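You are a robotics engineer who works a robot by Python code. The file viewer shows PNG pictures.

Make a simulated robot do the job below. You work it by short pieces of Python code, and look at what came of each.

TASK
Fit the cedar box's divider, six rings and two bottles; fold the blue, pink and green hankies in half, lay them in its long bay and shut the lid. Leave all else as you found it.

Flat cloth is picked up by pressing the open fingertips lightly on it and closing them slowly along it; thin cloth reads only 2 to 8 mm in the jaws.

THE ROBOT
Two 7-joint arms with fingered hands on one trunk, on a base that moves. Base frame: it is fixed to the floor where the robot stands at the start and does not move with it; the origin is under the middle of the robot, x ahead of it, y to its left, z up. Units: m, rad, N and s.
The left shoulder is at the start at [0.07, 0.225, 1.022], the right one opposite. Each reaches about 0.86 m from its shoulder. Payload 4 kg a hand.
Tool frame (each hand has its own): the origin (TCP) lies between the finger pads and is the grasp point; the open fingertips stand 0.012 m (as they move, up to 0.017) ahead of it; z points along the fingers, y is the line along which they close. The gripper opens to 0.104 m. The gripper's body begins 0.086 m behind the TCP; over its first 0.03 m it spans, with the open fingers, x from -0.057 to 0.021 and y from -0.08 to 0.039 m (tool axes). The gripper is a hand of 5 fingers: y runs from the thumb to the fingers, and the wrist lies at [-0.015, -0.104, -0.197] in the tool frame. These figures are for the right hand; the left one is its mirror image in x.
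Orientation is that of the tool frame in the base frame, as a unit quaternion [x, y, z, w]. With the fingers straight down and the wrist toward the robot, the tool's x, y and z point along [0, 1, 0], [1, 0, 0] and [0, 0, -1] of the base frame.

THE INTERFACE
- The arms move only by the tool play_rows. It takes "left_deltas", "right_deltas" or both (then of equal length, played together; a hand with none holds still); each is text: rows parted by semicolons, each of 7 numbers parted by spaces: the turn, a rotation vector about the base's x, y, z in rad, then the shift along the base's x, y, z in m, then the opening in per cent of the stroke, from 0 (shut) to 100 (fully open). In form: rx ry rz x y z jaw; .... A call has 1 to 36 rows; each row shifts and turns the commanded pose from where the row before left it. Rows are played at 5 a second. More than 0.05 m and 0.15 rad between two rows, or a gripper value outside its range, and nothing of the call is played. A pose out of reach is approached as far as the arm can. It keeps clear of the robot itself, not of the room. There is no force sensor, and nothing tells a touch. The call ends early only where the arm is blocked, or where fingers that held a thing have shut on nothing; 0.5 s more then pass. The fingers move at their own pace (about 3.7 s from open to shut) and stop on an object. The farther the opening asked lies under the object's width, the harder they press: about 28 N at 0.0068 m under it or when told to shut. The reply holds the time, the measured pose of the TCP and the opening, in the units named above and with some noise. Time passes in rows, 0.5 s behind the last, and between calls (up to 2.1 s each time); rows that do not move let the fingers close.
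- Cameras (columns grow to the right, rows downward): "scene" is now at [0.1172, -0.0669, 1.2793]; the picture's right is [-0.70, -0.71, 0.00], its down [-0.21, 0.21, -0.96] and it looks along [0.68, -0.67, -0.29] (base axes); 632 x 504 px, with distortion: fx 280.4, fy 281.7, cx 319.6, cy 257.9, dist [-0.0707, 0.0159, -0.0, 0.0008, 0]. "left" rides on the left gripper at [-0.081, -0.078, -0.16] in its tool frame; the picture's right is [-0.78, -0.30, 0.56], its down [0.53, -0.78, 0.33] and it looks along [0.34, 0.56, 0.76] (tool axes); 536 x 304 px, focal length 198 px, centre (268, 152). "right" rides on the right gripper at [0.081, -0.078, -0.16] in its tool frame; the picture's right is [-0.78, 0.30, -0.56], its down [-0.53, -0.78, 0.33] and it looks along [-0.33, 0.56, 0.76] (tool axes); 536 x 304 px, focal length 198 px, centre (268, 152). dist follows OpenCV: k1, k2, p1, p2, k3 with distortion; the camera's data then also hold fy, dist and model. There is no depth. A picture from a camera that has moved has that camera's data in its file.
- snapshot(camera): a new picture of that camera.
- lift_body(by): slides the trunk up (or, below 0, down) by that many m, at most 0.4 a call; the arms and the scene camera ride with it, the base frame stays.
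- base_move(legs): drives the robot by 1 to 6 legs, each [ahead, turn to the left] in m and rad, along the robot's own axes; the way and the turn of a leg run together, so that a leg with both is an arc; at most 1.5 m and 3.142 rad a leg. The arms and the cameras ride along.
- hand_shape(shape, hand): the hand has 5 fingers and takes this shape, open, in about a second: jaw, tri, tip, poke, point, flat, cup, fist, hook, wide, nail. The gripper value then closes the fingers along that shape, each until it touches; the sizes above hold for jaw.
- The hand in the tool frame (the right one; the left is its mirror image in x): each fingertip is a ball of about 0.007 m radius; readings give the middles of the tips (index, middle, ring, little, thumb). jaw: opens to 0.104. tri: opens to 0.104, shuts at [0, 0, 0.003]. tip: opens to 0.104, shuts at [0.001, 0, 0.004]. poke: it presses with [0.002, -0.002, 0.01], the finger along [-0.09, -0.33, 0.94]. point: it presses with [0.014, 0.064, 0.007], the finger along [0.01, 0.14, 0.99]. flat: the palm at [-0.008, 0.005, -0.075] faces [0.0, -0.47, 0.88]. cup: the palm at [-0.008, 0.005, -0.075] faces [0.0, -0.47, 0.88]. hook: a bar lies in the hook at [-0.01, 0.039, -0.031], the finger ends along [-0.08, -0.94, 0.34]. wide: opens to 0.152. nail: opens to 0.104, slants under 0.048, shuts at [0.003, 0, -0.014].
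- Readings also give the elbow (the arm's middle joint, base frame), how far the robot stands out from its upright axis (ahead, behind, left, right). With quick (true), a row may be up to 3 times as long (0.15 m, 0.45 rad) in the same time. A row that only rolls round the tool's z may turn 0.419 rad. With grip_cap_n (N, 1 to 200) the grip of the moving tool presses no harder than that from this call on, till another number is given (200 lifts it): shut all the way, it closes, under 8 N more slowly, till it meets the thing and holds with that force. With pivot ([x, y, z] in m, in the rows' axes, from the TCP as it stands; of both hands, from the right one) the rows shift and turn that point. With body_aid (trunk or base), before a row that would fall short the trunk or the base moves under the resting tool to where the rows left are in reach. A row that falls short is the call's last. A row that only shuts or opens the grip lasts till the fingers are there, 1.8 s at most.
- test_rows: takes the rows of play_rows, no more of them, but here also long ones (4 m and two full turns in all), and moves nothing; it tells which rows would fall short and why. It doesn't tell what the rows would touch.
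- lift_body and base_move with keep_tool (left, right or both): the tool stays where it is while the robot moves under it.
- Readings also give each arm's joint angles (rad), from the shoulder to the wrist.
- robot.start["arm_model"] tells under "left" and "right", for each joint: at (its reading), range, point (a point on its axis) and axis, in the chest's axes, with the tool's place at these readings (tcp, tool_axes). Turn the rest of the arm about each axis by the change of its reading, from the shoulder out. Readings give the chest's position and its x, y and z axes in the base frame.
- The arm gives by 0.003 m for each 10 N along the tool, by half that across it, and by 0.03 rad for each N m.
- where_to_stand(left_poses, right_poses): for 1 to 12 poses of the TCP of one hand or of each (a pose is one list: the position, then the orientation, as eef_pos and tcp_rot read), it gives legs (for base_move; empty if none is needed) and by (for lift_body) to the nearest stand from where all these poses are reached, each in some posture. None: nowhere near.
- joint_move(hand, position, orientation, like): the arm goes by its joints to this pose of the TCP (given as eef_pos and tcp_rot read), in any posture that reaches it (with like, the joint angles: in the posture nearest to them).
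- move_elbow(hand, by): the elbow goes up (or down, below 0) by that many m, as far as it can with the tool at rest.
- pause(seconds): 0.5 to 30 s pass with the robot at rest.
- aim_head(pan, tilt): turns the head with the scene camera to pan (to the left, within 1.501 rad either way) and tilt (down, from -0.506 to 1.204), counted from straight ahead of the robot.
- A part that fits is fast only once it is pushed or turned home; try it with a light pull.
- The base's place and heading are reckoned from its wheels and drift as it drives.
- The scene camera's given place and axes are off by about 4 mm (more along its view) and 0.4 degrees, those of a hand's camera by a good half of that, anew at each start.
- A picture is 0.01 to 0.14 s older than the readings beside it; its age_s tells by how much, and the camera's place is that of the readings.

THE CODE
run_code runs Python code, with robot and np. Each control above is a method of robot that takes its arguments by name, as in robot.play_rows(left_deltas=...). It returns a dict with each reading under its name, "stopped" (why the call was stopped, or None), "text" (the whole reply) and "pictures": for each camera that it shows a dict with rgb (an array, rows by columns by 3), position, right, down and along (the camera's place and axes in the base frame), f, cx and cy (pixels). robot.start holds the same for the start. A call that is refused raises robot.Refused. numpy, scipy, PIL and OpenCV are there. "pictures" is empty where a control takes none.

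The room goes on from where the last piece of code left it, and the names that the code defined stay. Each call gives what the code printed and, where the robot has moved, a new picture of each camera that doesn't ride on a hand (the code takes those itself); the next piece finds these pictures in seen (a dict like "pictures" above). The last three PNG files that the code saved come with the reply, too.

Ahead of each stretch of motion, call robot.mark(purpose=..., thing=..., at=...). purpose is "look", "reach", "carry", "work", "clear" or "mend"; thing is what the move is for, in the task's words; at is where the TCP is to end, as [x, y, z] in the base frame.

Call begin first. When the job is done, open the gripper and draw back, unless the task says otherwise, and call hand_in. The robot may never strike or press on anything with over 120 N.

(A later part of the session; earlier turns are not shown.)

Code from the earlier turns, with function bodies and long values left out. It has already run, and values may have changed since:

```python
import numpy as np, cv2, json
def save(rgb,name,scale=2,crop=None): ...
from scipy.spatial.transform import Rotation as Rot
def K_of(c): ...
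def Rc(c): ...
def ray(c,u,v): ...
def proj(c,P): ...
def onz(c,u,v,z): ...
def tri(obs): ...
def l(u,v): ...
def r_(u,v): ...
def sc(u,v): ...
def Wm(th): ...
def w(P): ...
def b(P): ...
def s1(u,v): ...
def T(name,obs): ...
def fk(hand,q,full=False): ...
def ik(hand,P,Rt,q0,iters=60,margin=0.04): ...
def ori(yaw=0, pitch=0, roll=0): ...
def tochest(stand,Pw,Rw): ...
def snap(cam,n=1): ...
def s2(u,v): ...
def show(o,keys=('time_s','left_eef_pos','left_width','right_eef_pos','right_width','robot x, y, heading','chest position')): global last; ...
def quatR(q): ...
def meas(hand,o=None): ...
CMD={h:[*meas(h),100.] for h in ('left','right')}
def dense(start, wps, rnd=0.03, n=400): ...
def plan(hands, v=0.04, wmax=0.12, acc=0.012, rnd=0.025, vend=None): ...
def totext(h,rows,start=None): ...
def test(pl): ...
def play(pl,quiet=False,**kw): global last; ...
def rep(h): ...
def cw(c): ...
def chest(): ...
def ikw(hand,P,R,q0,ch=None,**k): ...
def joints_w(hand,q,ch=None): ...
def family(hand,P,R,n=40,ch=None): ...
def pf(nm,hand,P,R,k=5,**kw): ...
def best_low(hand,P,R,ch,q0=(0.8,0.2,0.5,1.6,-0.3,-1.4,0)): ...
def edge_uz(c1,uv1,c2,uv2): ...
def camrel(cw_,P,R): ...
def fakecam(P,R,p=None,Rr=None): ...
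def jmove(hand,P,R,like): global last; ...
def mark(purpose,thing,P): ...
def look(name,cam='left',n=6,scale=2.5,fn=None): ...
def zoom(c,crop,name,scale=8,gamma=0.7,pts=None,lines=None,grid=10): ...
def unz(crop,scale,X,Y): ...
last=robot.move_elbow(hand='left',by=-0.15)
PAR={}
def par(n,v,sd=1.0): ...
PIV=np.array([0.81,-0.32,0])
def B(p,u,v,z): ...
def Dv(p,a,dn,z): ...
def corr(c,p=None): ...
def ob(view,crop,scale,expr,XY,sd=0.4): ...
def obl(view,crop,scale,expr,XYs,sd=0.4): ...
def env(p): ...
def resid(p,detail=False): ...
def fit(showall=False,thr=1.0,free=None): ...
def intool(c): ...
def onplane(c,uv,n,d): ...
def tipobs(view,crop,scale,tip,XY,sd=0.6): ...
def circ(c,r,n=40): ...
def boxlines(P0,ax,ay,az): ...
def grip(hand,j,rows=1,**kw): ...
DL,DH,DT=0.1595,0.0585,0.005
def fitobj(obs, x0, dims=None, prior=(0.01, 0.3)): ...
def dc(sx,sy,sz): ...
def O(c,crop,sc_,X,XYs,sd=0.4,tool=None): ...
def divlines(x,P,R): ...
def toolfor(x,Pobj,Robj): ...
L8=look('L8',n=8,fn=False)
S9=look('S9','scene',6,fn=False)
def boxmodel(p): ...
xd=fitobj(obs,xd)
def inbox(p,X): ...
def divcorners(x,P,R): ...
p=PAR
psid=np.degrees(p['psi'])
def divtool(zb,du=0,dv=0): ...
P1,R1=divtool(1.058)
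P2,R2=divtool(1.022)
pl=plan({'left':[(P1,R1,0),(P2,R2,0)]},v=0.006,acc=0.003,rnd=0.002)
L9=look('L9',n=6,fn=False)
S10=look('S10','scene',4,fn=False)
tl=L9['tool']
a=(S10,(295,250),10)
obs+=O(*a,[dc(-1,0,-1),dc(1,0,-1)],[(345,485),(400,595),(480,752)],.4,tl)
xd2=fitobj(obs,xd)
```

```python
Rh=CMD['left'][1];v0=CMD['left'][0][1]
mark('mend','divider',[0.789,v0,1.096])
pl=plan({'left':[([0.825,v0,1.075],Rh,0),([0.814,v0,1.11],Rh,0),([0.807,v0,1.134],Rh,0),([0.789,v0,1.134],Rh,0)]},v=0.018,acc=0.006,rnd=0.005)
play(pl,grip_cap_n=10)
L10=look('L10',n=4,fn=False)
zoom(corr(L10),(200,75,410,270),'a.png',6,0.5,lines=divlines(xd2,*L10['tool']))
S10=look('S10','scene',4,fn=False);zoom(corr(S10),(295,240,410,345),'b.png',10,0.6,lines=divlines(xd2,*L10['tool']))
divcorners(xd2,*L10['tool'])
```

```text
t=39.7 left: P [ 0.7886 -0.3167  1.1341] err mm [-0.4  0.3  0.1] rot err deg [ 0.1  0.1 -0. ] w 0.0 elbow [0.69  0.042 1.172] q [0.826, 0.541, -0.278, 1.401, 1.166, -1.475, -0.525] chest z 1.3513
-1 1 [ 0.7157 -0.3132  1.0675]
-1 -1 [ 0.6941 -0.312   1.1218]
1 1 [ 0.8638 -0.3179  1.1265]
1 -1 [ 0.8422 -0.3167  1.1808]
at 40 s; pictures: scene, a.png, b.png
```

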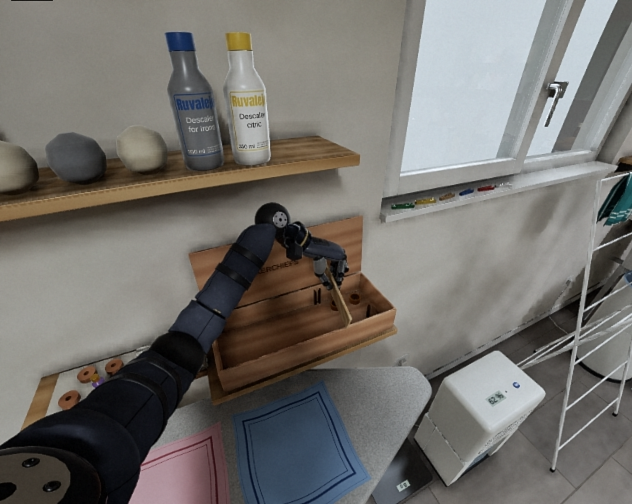

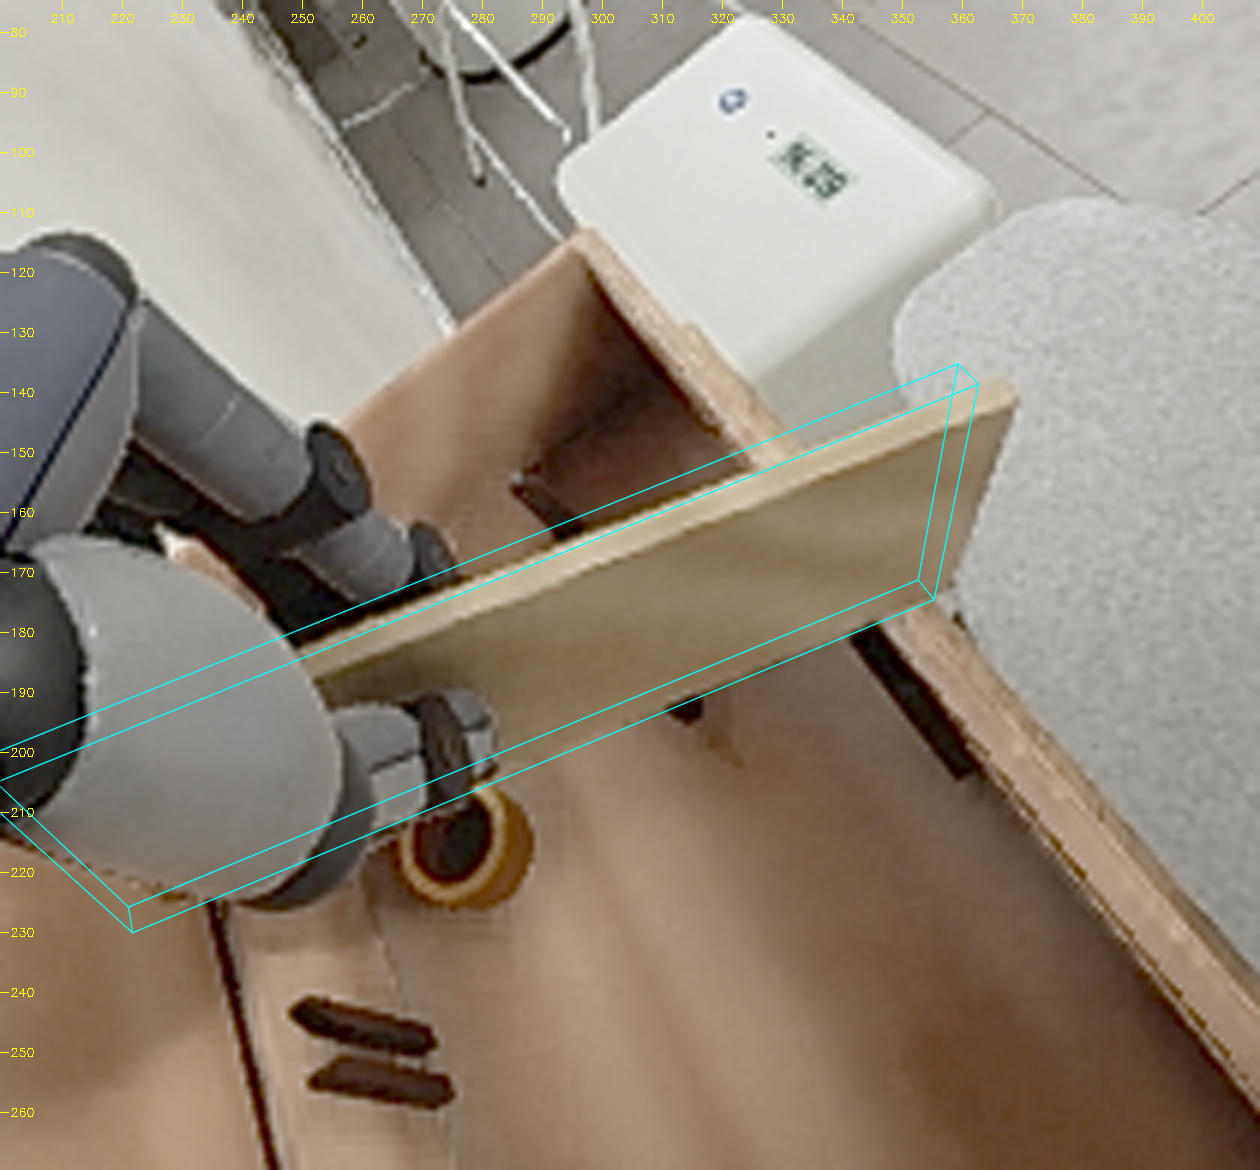

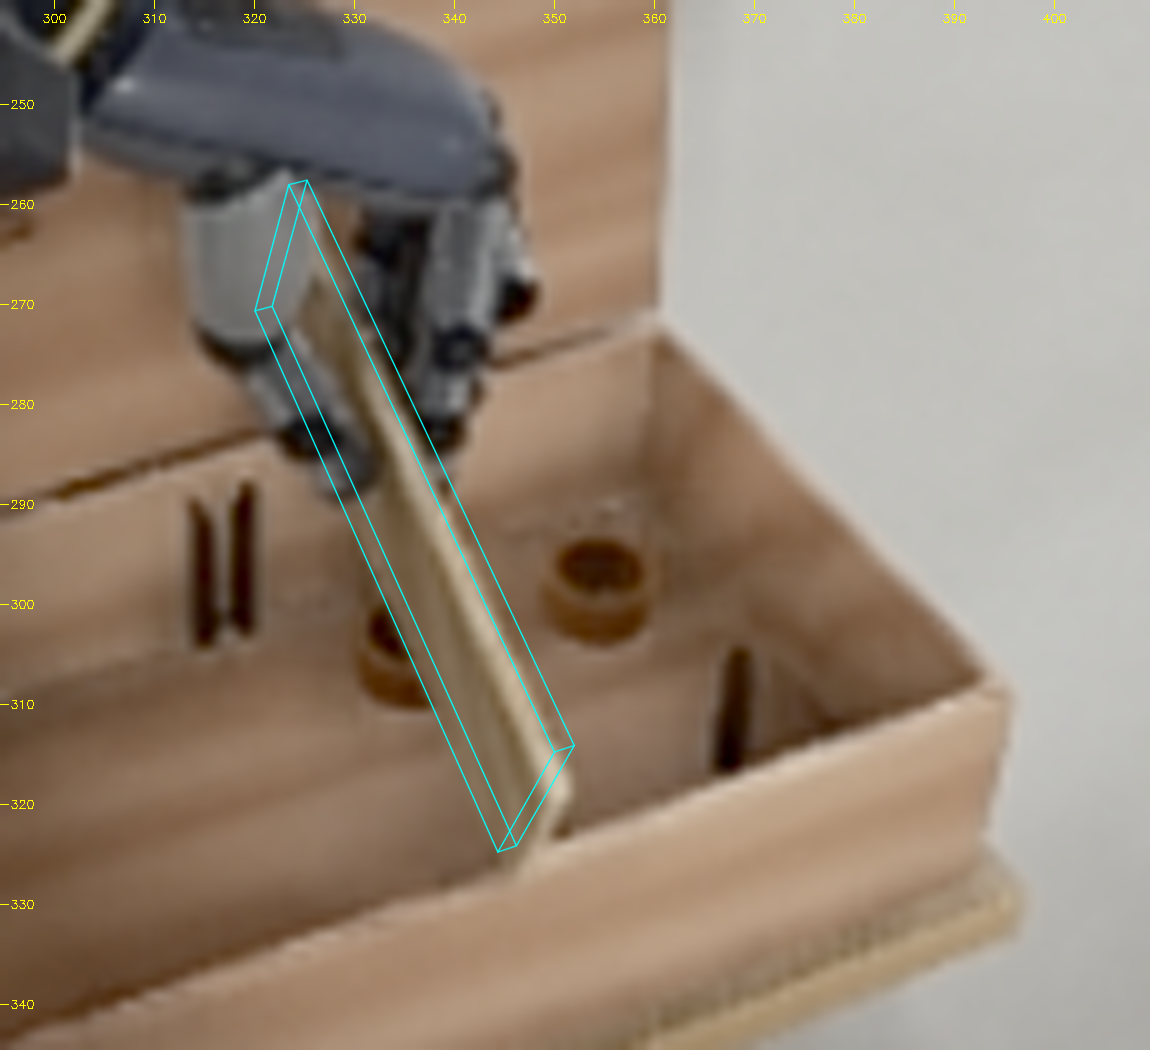

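```python
tl=L10['tool']
a=(L10,(200,75),6)
obs=O(*a,dc(-1,1,-1),(1000,378),.6)+O(*a,dc(-1,-1,-1),(1019,398),.6)+O(*a,[dc(-1,1,-1),dc(1,1,-1)],[(300,648),(650,510)])+O(*a,[dc(-1,-1,-1),dc(1,-1,-1)],[(320,676),(700,522)])+O(*a,[dc(-1,-1,1),dc(1,-1,1)],[(500,768),(760,676)])+O(*a,[dc(-1,-1,-1),dc(-1,-1,1)],[(980,500),(950,580)])
a=(S10,(295,240),10)
obs+=O(*a,[dc(-1,0,-1),dc(1,0,-1)],[(420,495),(480,625)],.4,tl)+O(*a,dc(-1,0,-1),(564,792),.5,tl)+O(*a,dc(-1,0,1),(515,870),.8,tl)
xd3=fitobj(obs,xd2);divcorners(xd3,*tl)
```

```text
t mm [-13.4  -2.9  13.7] ± [0.5 0.6 1.3] rot deg [ 3.7 28.6 -3.9] ± [0.4 0.8 0.4] res [ 0.2 -0.1  0.7  0.5  0.1  1.2 -1.4  1.   2.5 -2.3  0.4 -0.4 -1.9 -1.8 -0.4 -1.2  0.3 -0.3]
-1 1 [ 0.7136 -0.3154  1.0618]
-1 -1 [ 0.6899 -0.3096  1.1149]
1 1 [ 0.8591 -0.3182  1.1271]
1 -1 [ 0.8353 -0.3124  1.1803]
at 40 s; pictures: none, as the robot has not moved
```

```python
pl=plan({'left':[([0.789,v0,1.12],Rh,0),([0.800,v0,1.0915],Rh,0)]},v=0.006,acc=0.003,rnd=0.003)
play(pl)
pl=plan({'left':[([0.803,v0,1.104],Rh,0)]},v=0.006,acc=0.004)
play(pl,grip_cap_n=15)
print(last['left_fingertips'])
L11=look('L11',n=8,fn=False)
zoom(corr(L11),(200,75,410,270),'a.png',6,0.5,lines=None)
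S11=look('S11','scene',6,fn=False);zoom(corr(S11),(295,240,410,345),'b.png',10,0.6)
```

```text
t=42.0 left: P [ 0.7997 -0.3163  1.092 ] err mm [-0.3  0.8  0.5] rot err deg [-0.1 -0.  -0.1] w 0.0 elbow [0.682 0.048 1.159] q [0.773, 0.534, -0.276, 1.332, 1.162, -1.4, -0.618] chest z 1.3513
t=42.9 left: P [ 0.8028 -0.3168  1.1042] err mm [-0.2  0.2  0.2] rot err deg [-0.1 -0.2 -0.1] w 0.0 elbow [0.687 0.045 1.165] q [0.798, 0.538, -0.276, 1.328, 1.166, -1.419, -0.609] chest z 1.3513
[[-0.0061, 0.005, 0.0048], [0.0119, 0.0033, 0.0016], [0.0268, 0.0023, 0.0006], [0.0419, 0.0093, -0.0133], [-0.0001, -0.0106, 0.0031]]
at 43 s; pictures: scene, a.png, b.png
```

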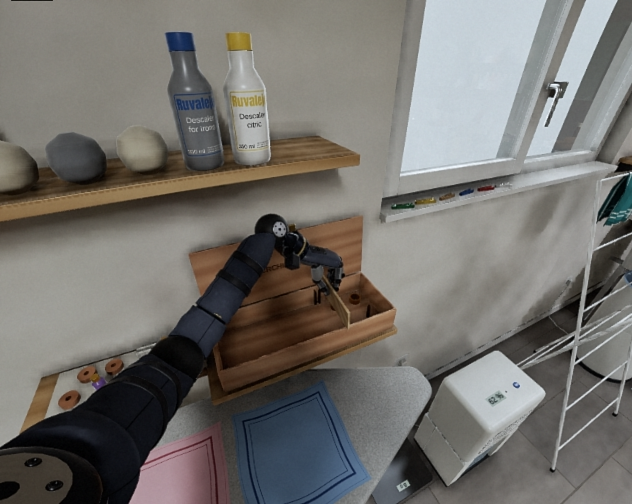

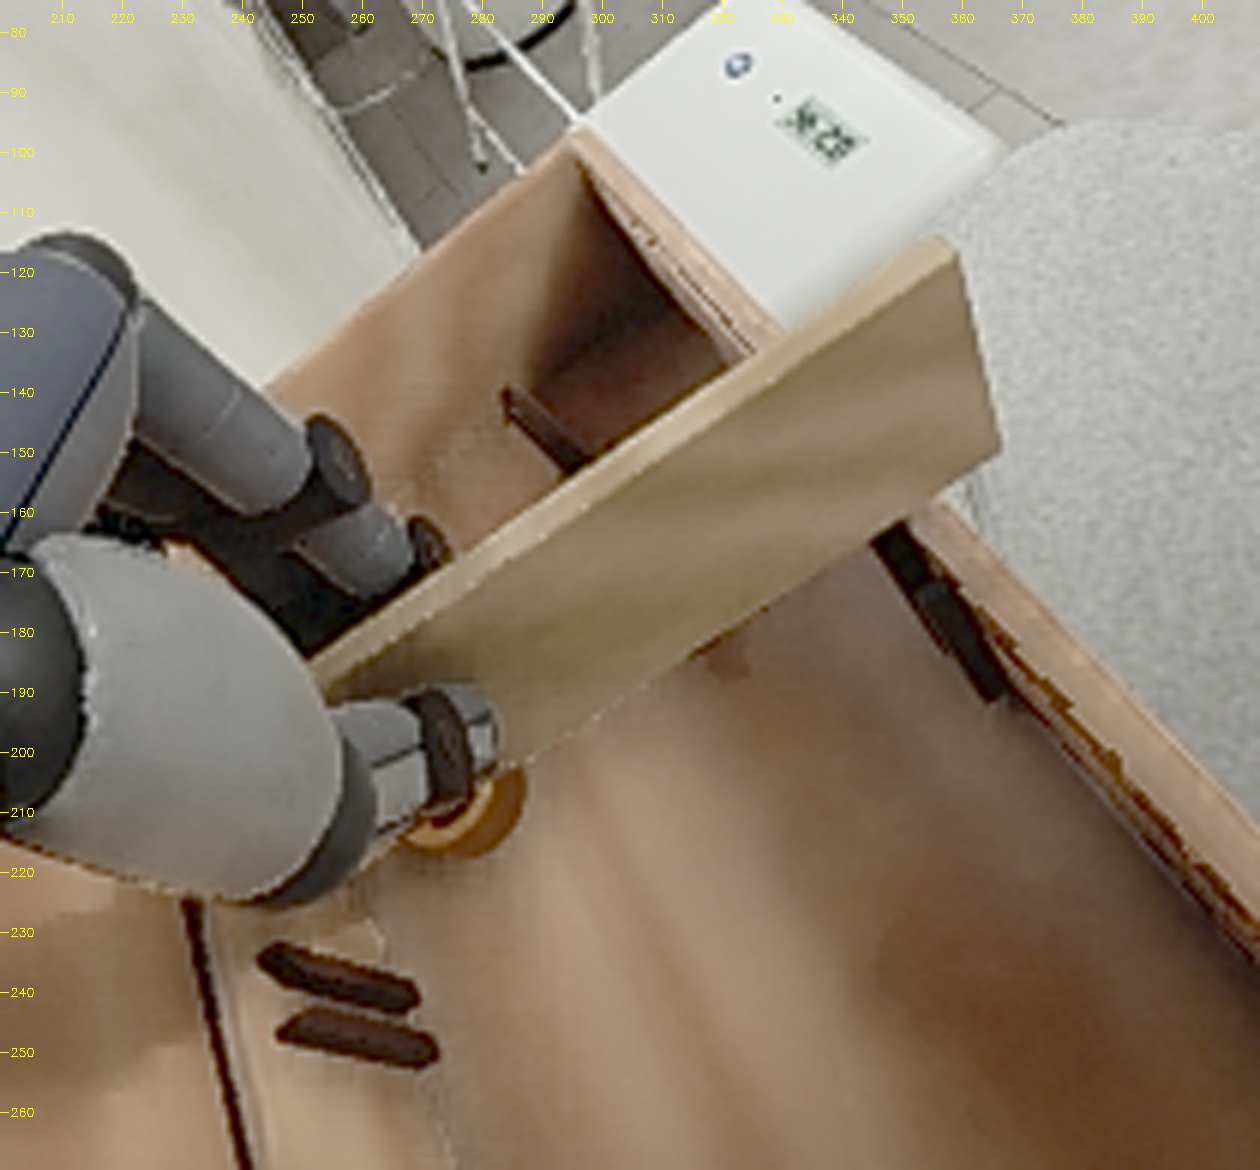

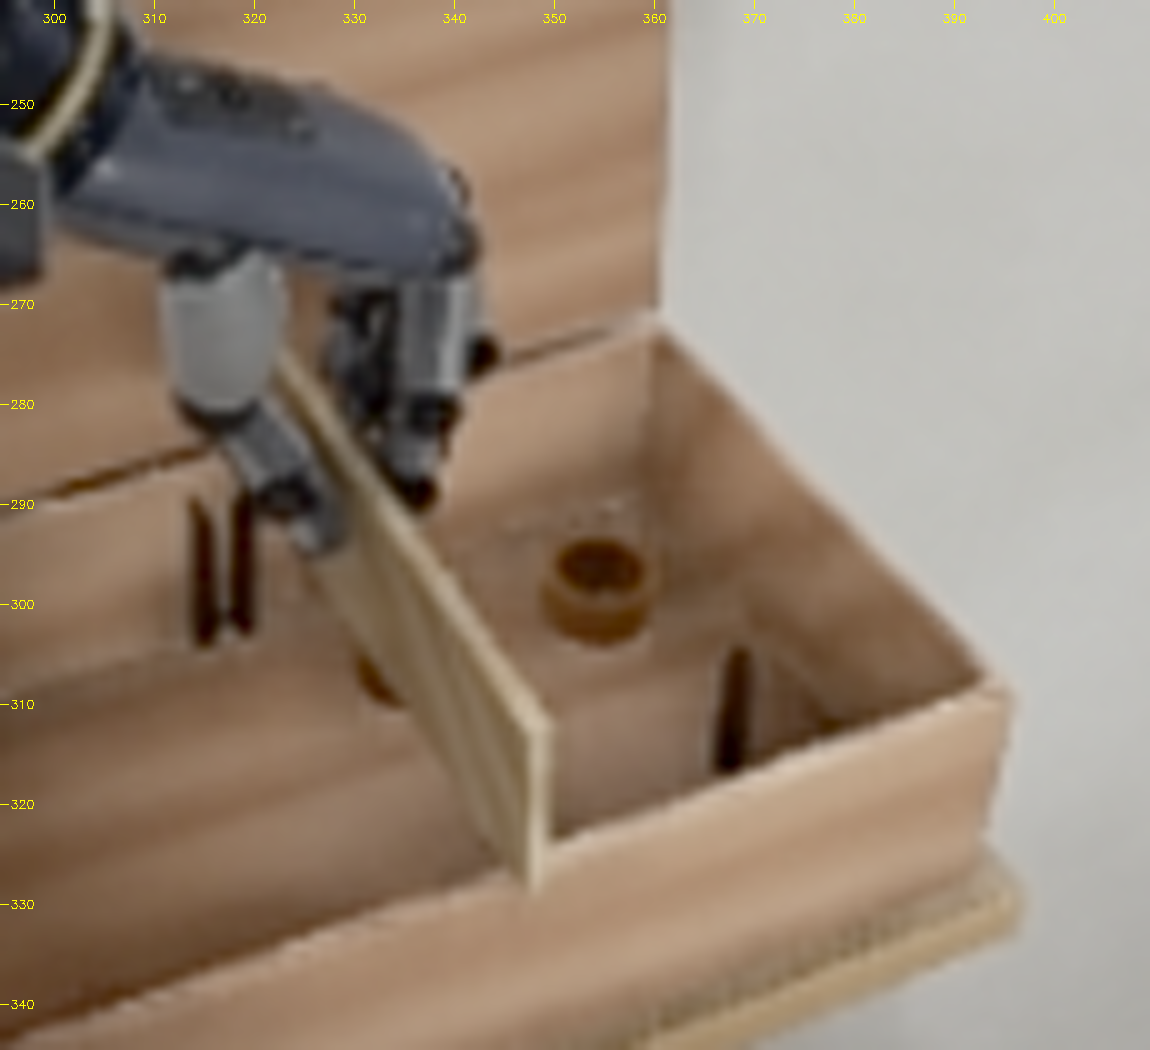

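```python
tl=L11['tool']
DL,DH=0.161,0.059
a=(L11,(200,75),6)
obs=O(*a,dc(-1,1,-1),(940,232),.5)+O(*a,dc(-1,-1,-1),(958,254),.5)+O(*a,dc(-1,-1,1),(1002,450),.4)+O(*a,[dc(-1,1,-1),dc(1,1,-1)],[(312,655),(590,462),(800,322)])+O(*a,[dc(-1,-1,-1),dc(1,-1,-1)],[(340,668),(470,582),(760,388)])+O(*a,[dc(-1,-1,1),dc(1,-1,1)],[(520,762),(700,655),(900,518)])
a=(S11,(295,240),10)
obs+=O(*a,[dc(-1,0,-1),dc(1,0,-1)],[(400,520),(470,620)],.4,tl)+O(*a,dc(-1,0,-1),(541,722),.4,tl)+O(*a,dc(-1,0,1),(534,888),.5,tl)
xd=fitobj(obs,xd);divcorners(xd,*tl)
zoom(corr(L11),(200,75,410,270),'a.png',6,0.5,lines=divlines(xd,*tl)+boxmodel(PAR))
zoom(corr(S11),(295,240,410,345),'b.png',10,0.6,lines=divlines(xd,*tl)+boxmodel(PAR))
```

```text
t mm [-16.2  -0.4   9.2] ± [0.2 0.5 0.9] rot deg [ 3.9  7.5 -6.6] ± [0.3 0.4 0.3] res [-1.3 -0.6  0.6 -0.9  0.7  1.6  0.1  1.3  0.3  0.6  0.  -0.6  0.1 -2.6  0.7 -0.5 -0.2  0.2  0.3 -0.1 -0.7]
-1 1 [ 0.7074 -0.3162  1.0619]
-1 -1 [ 0.704  -0.312   1.1206]
1 1 [ 0.8681 -0.3187  1.0714]
1 -1 [ 0.8647 -0.3145  1.1302]
at 43 s; pictures: a.png, b.png
```

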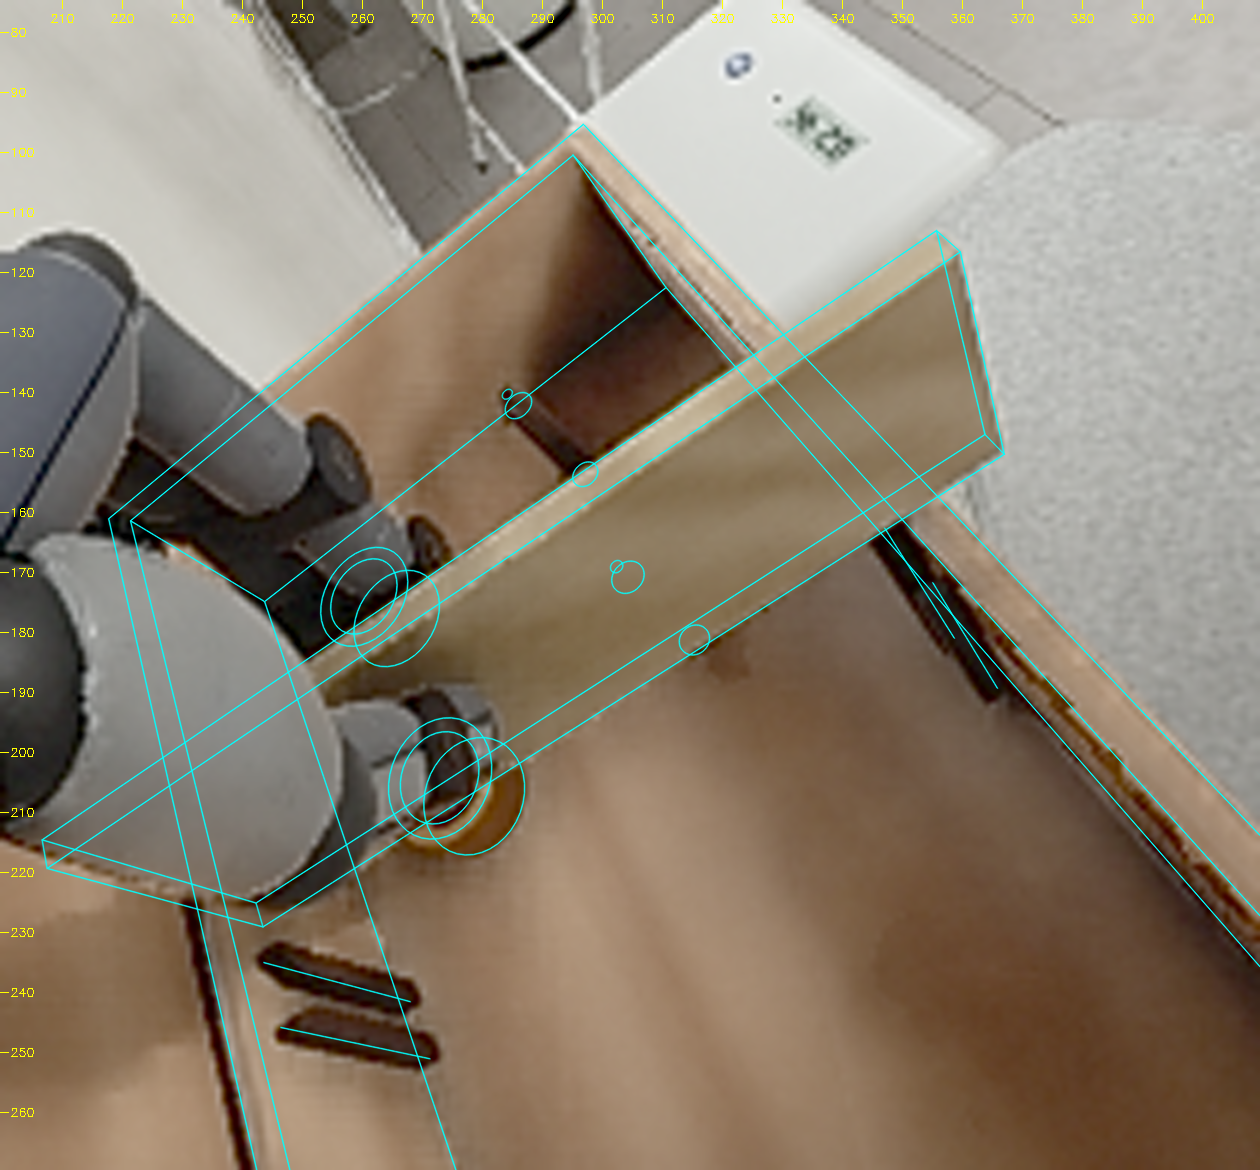

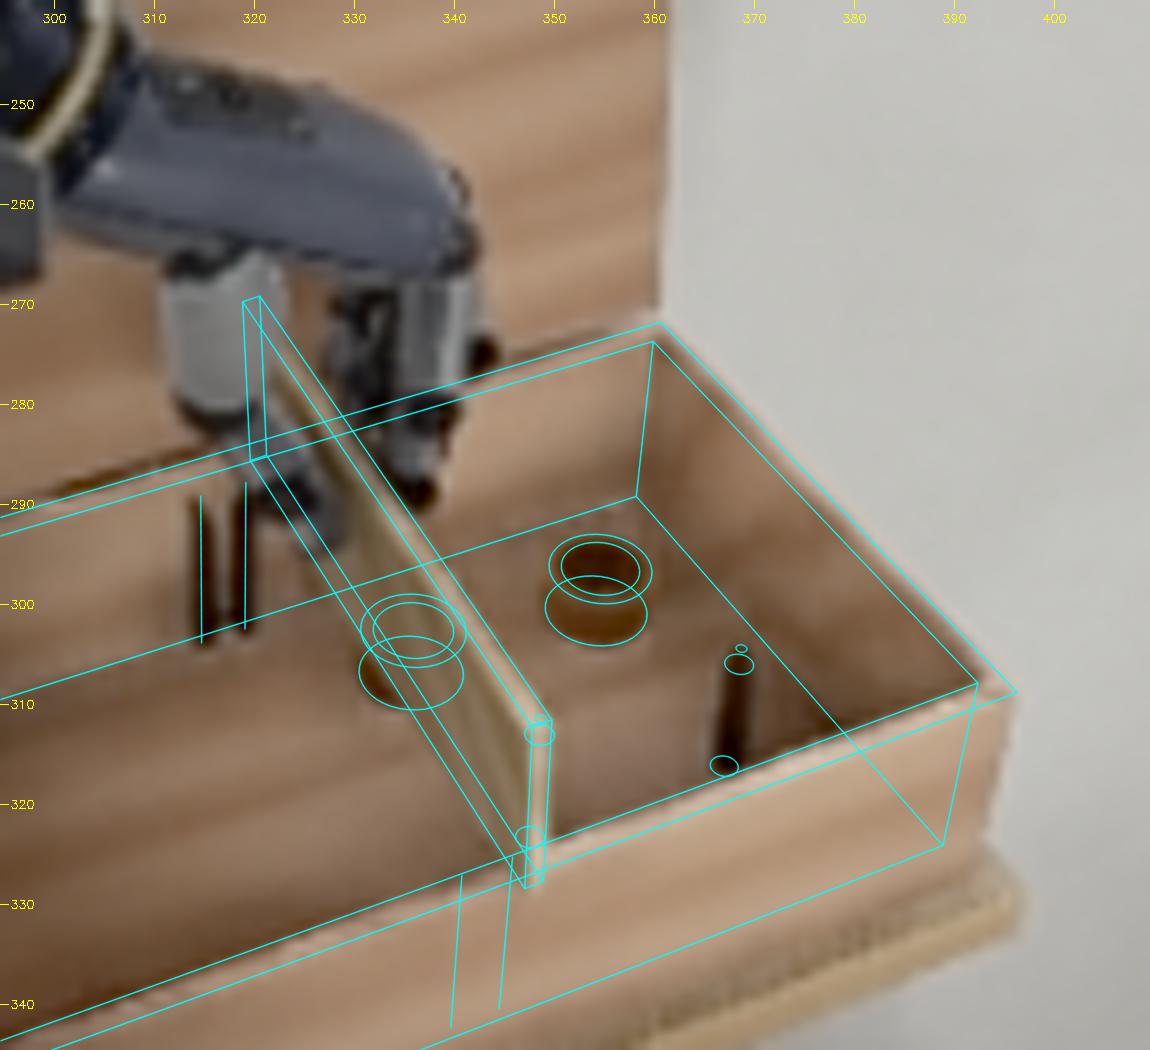

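```python
p=PAR
def divtool2(uc,zc,tilt,dv=0):
    Ro=Rot.from_rotvec(Wm(p['psi'])@np.array([0,-np.radians(tilt),0])).as_matrix()@ori(-90+psid)
    C=B(p,uc,p['vsl']+dv,zc)-Ro@np.array(dc(-1,0,1))
    return toolfor(xd,C,Ro)
divcorners(xd,*divtool2(0.7295,1.057,3.4))
mark('work','divider',divtool2(0.727,p['zf'],0)[0])
wp=[divtool2(0.7295,1.060,3.4),divtool2(0.7295,1.0455,3.4),divtool2(0.7258,1.0445,3.4),divtool2(0.7262,1.031,3.0)]
pl=plan({'left':[(P,R,0) for P,R in wp[:1]]},v=0.012,acc=0.005)
CM=CMD['left'];CMD['left']=list(pl['left'][-1])
pl['left']+=plan({'left':[(P,R,0) for P,R in wp[1:]]},v=0.004,acc=0.003,rnd=0.001)['left'];CMD['left']=CM
play(pl)
print(last['left_fingertips'])
L12=look('L12',n=6,fn=False)
zoom(corr(L12),(200,75,410,270),'a.png',6,0.5,lines=divlines(xd,*L12['tool']))
S12=look('S12','scene',4,fn=False);zoom(corr(S12),(295,240,410,345),'b.png',10,0.6,lines=divlines(xd,*L12['tool']))
```

```text
-1 1 [ 0.7295 -0.3164  1.057 ]
-1 -1 [ 0.726  -0.3164  1.1159]
1 1 [ 0.8902 -0.3164  1.0665]
1 -1 [ 0.8867 -0.3164  1.1254]
t=46.1 left: P [ 0.8238 -0.318   1.0725] err mm [ 1.9  0.4 -0.1] rot err deg [-0.1 -0.2  0. ] w 0.0002 elbow [0.687 0.033 1.172] q [0.84, 0.515, -0.318, 1.18, 1.127, -1.401, -0.667] chest z 1.3513
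[[-0.0048, 0.0055, 0.0054], [0.0109, 0.0042, 0.002], [0.0281, 0.0035, -0.001], [0.0419, 0.0093, -0.0133], [0.0017, -0.0103, 0.0034]]
at 46 s; pictures: scene, a.png, b.png
```

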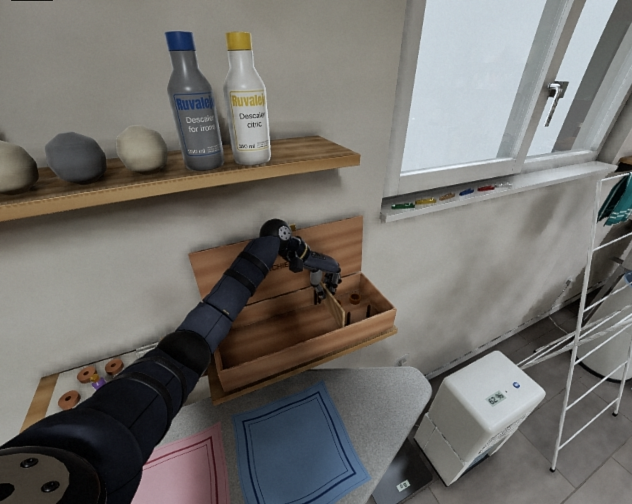

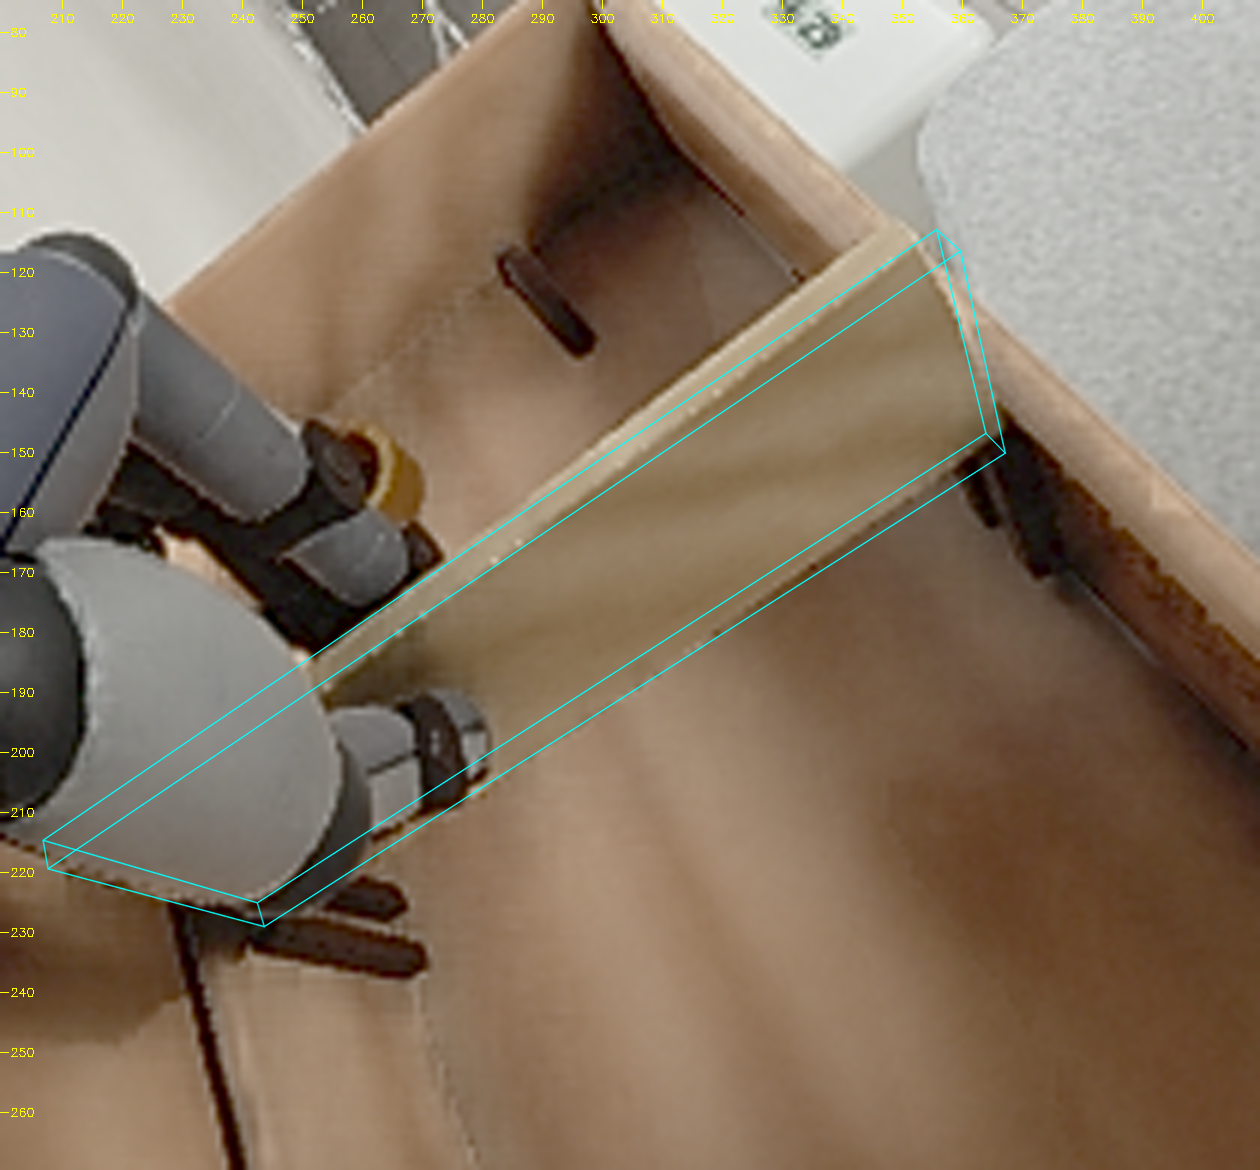

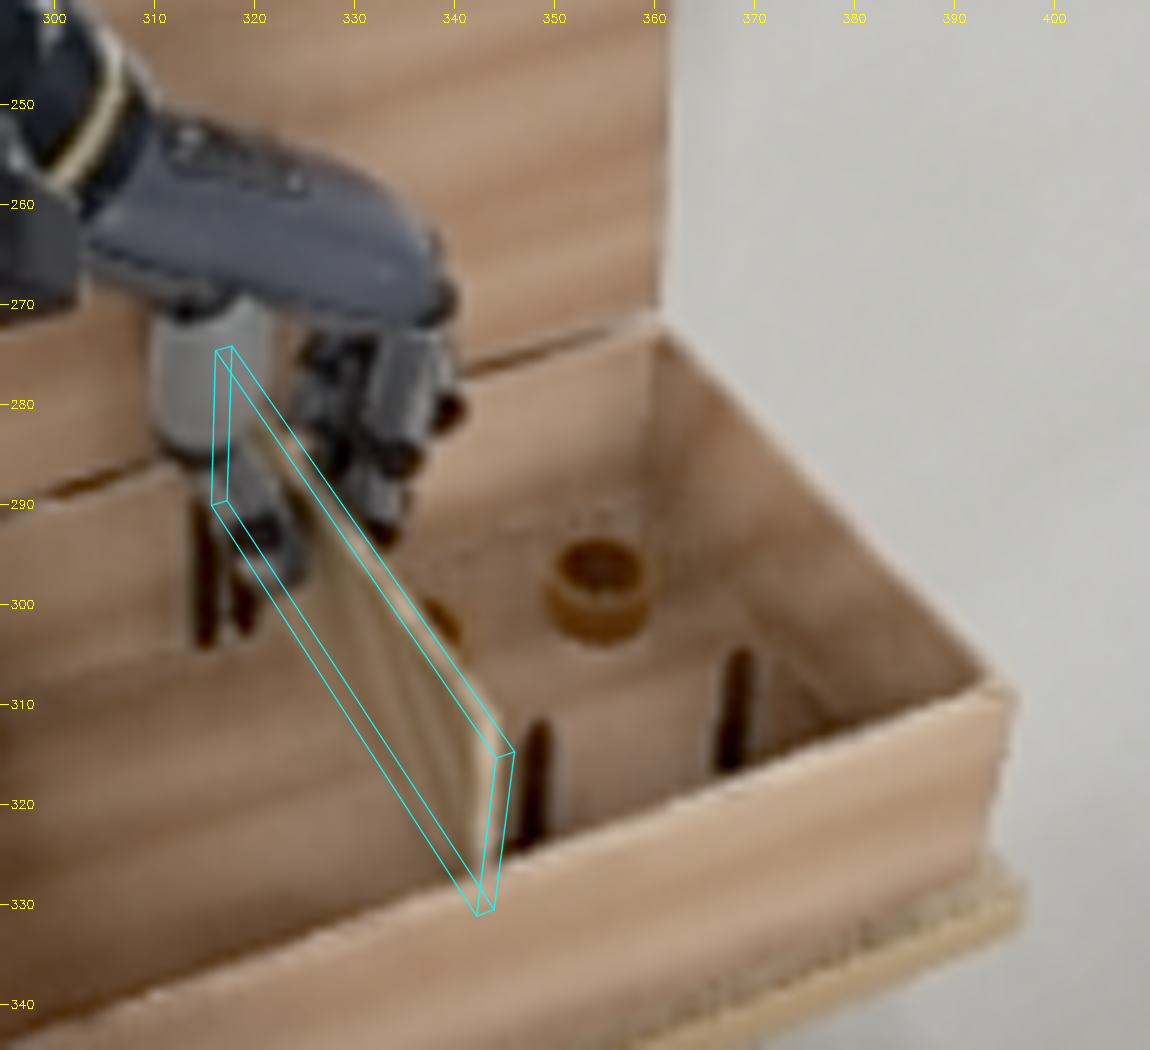

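```python
tl=L12['tool']
a=(L12,(200,75),6)
obs=O(*a,dc(-1,1,-1),(892,220),.7)+O(*a,dc(-1,-1,-1),(913,242),.6)+O(*a,[dc(-1,-1,-1),dc(-1,-1,1)],[(950,310),(990,410)],.6)+O(*a,[dc(-1,1,-1),dc(1,1,-1)],[(320,650),(600,420),(800,283)])+O(*a,[dc(-1,-1,-1),dc(1,-1,-1)],[(400,633),(520,543),(740,378)])+O(*a,[dc(-1,-1,1),dc(1,-1,1)],[(520,762),(715,632),(900,505)])
a=(S12,(295,240),10)
obs+=O(*a,[dc(-1,0,-1),dc(1,0,-1)],[(360,545),(420,622)],.4,tl)+O(*a,dc(-1,0,-1),(492,728),.4,tl)+O(*a,[dc(-1,0,-1),dc(-1,0,1)],[(485,850)],.5,tl)
xd4=fitobj(obs,xd);divcorners(xd4,*tl)
zoom(corr(L12),(200,75,410,270),'a.png',6,0.5,lines=divlines(xd4,*tl)+boxmodel(PAR))
zoom(corr(L12),(335,105,395,185),'b.png',14,0.35)
zoom(corr(L12),(215,200,285,250),'c.png',14,0.35)
```

```text
t mm [-13.9  -0.7   7.6] ± [0.3 0.7 1.4] rot deg [ 4.   2.6 -6.6] ± [0.4 0.7 0.5] res [ 0.  -0.5  0.7 -0.6 -0.8 -0.   0.7  6.5  1.6 -2.2 -2.2 -2.2  1.  -0.5 -0.8 -0.9 -0.7  1.  -3.   0.5]
-1 1 [ 0.7281 -0.3155  1.0389]
-1 -1 [ 0.7299 -0.3158  1.0978]
1 1 [ 0.889  -0.316   1.0339]
1 -1 [ 0.8908 -0.3163  1.0929]
at 46 s; pictures: a.png, b.png, c.png
```

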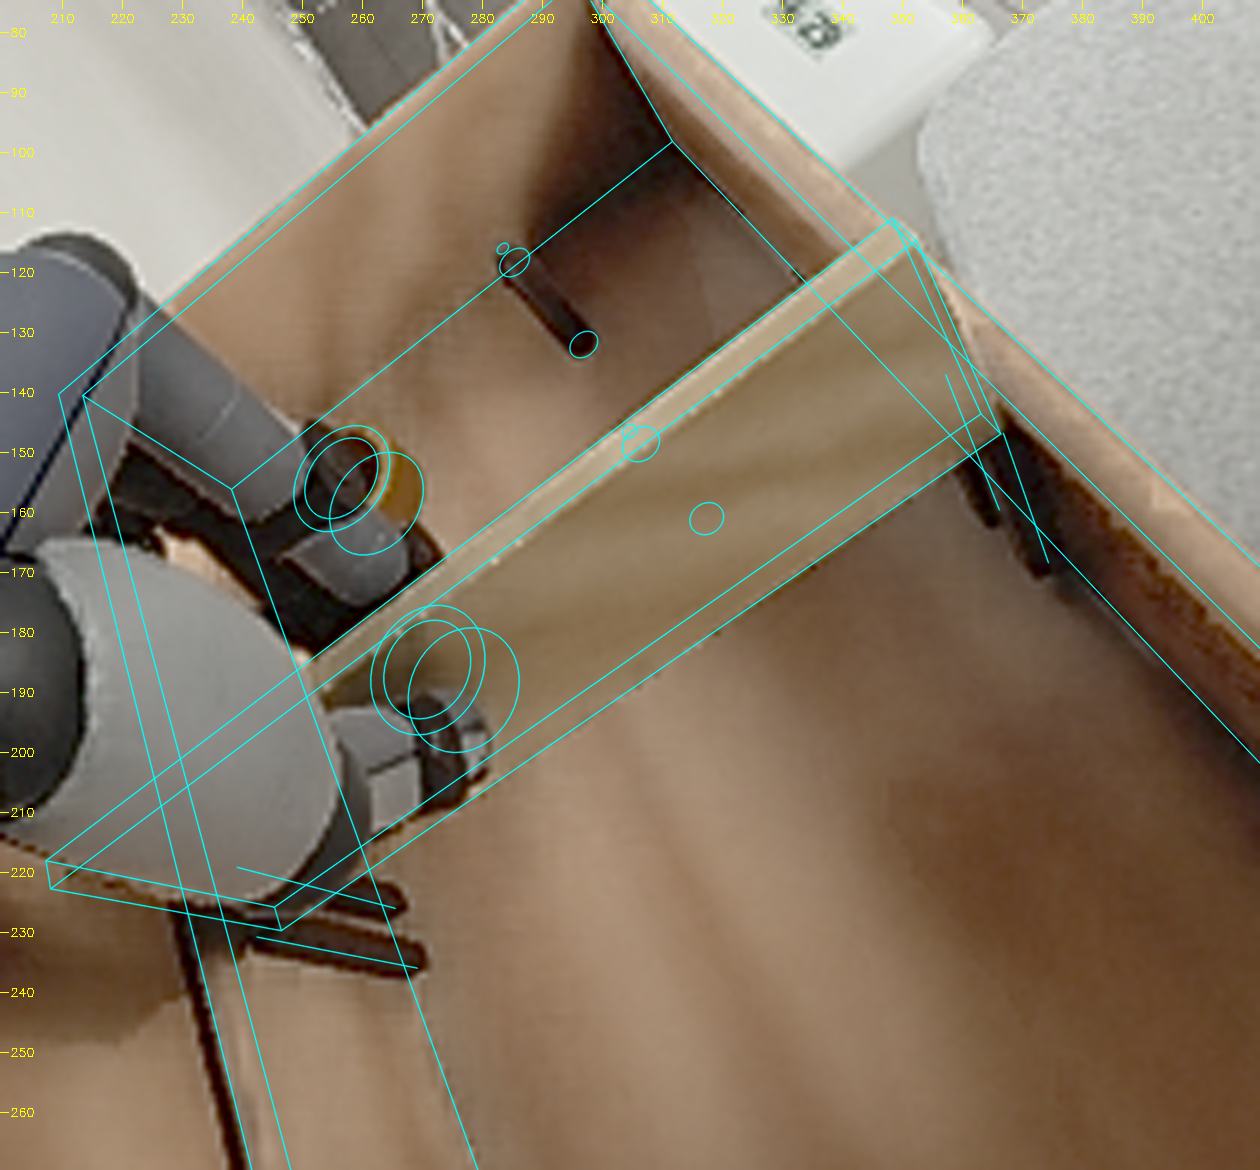

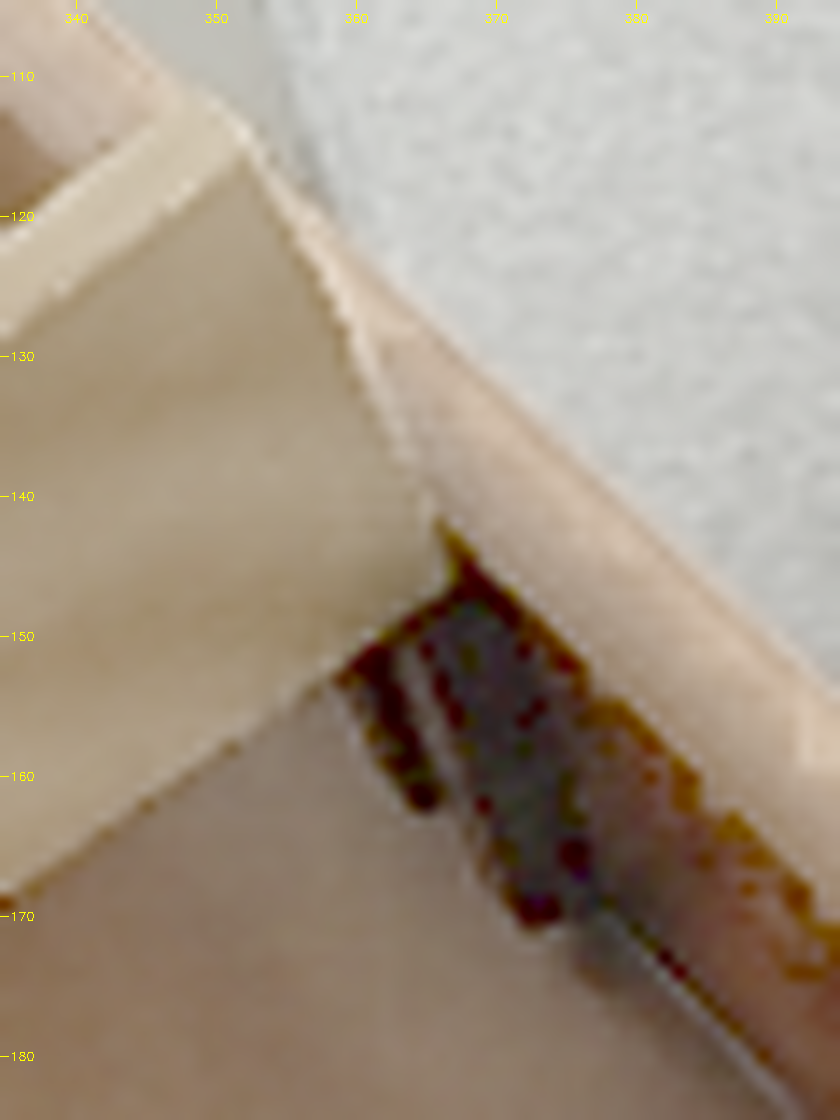

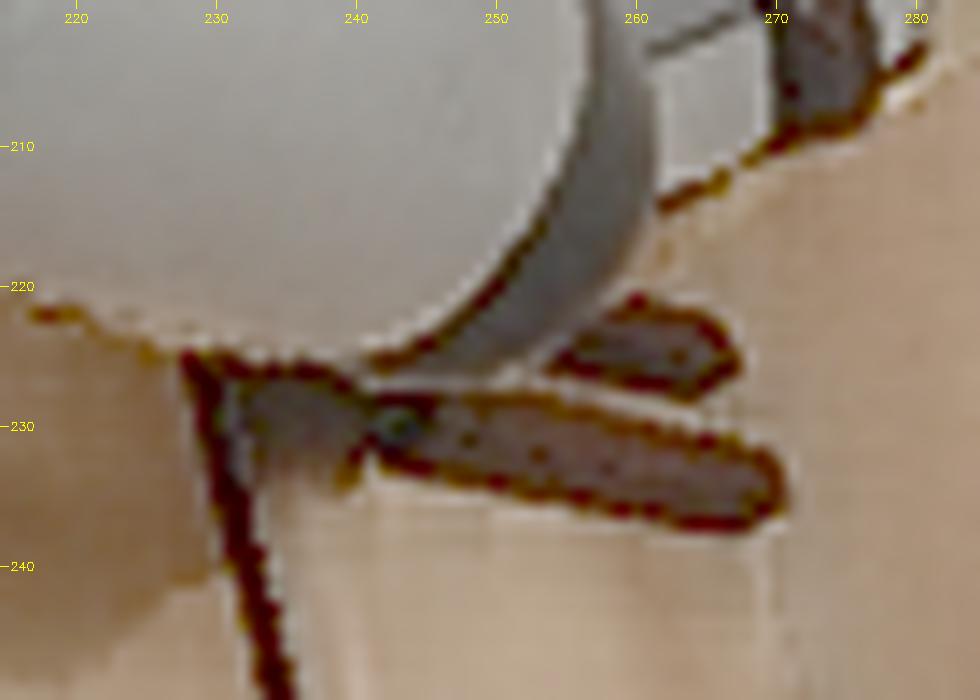

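```python
xd=xd4
P0,Rq=CMD['left'][0].copy(),CMD['left'][1]
Rq2=Rot.from_rotvec([0,-np.radians(0.8),0]).as_matrix()@Rq
pl=plan({'left':[(P0+[0.0018,0,-0.008],Rq2,0),(P0+[0.0018,0,-0.043],Rq2,0)]},v=0.007,acc=0.004,rnd=0.002)
play(pl)
print(last['left_fingertips'])
L13=look('L13',n=4,fn=False)
zoom(corr(L13),(200,55,410,270),'a.png',6,0.5,lines=divlines(xd,*L13['tool']))
S13=look('S13','scene',4,fn=False);zoom(corr(S13),(295,240,410,345),'b.png',10,0.6,lines=divlines(xd,*L13['tool']))
divcorners(xd,*L13['tool'])
```

```text
t=47.9 left: P [ 0.8229 -0.3183  1.0383] err mm [-0.7  0.1  8.7] rot err deg [-0.5 -0.1  0.1] w 0.0004 elbow [0.68  0.035 1.16 ] q [0.794, 0.499, -0.319, 1.138, 1.121, -1.33, -0.728] chest z 1.3514
[[-0.0044, 0.0043, 0.0041], [0.0109, 0.0042, 0.002], [0.0277, 0.0019, 0.0005], [0.0419, 0.0093, -0.0133], [-0.0013, -0.0116, 0.0034]]
-1 1 [ 0.7277 -0.3161  1.0034]
-1 -1 [ 0.7288 -0.316   1.0624]
1 1 [ 0.8887 -0.3165  1.0006]
1 -1 [ 0.8897 -0.3164  1.0596]
at 48 s; pictures: scene, a.png, b.png
```

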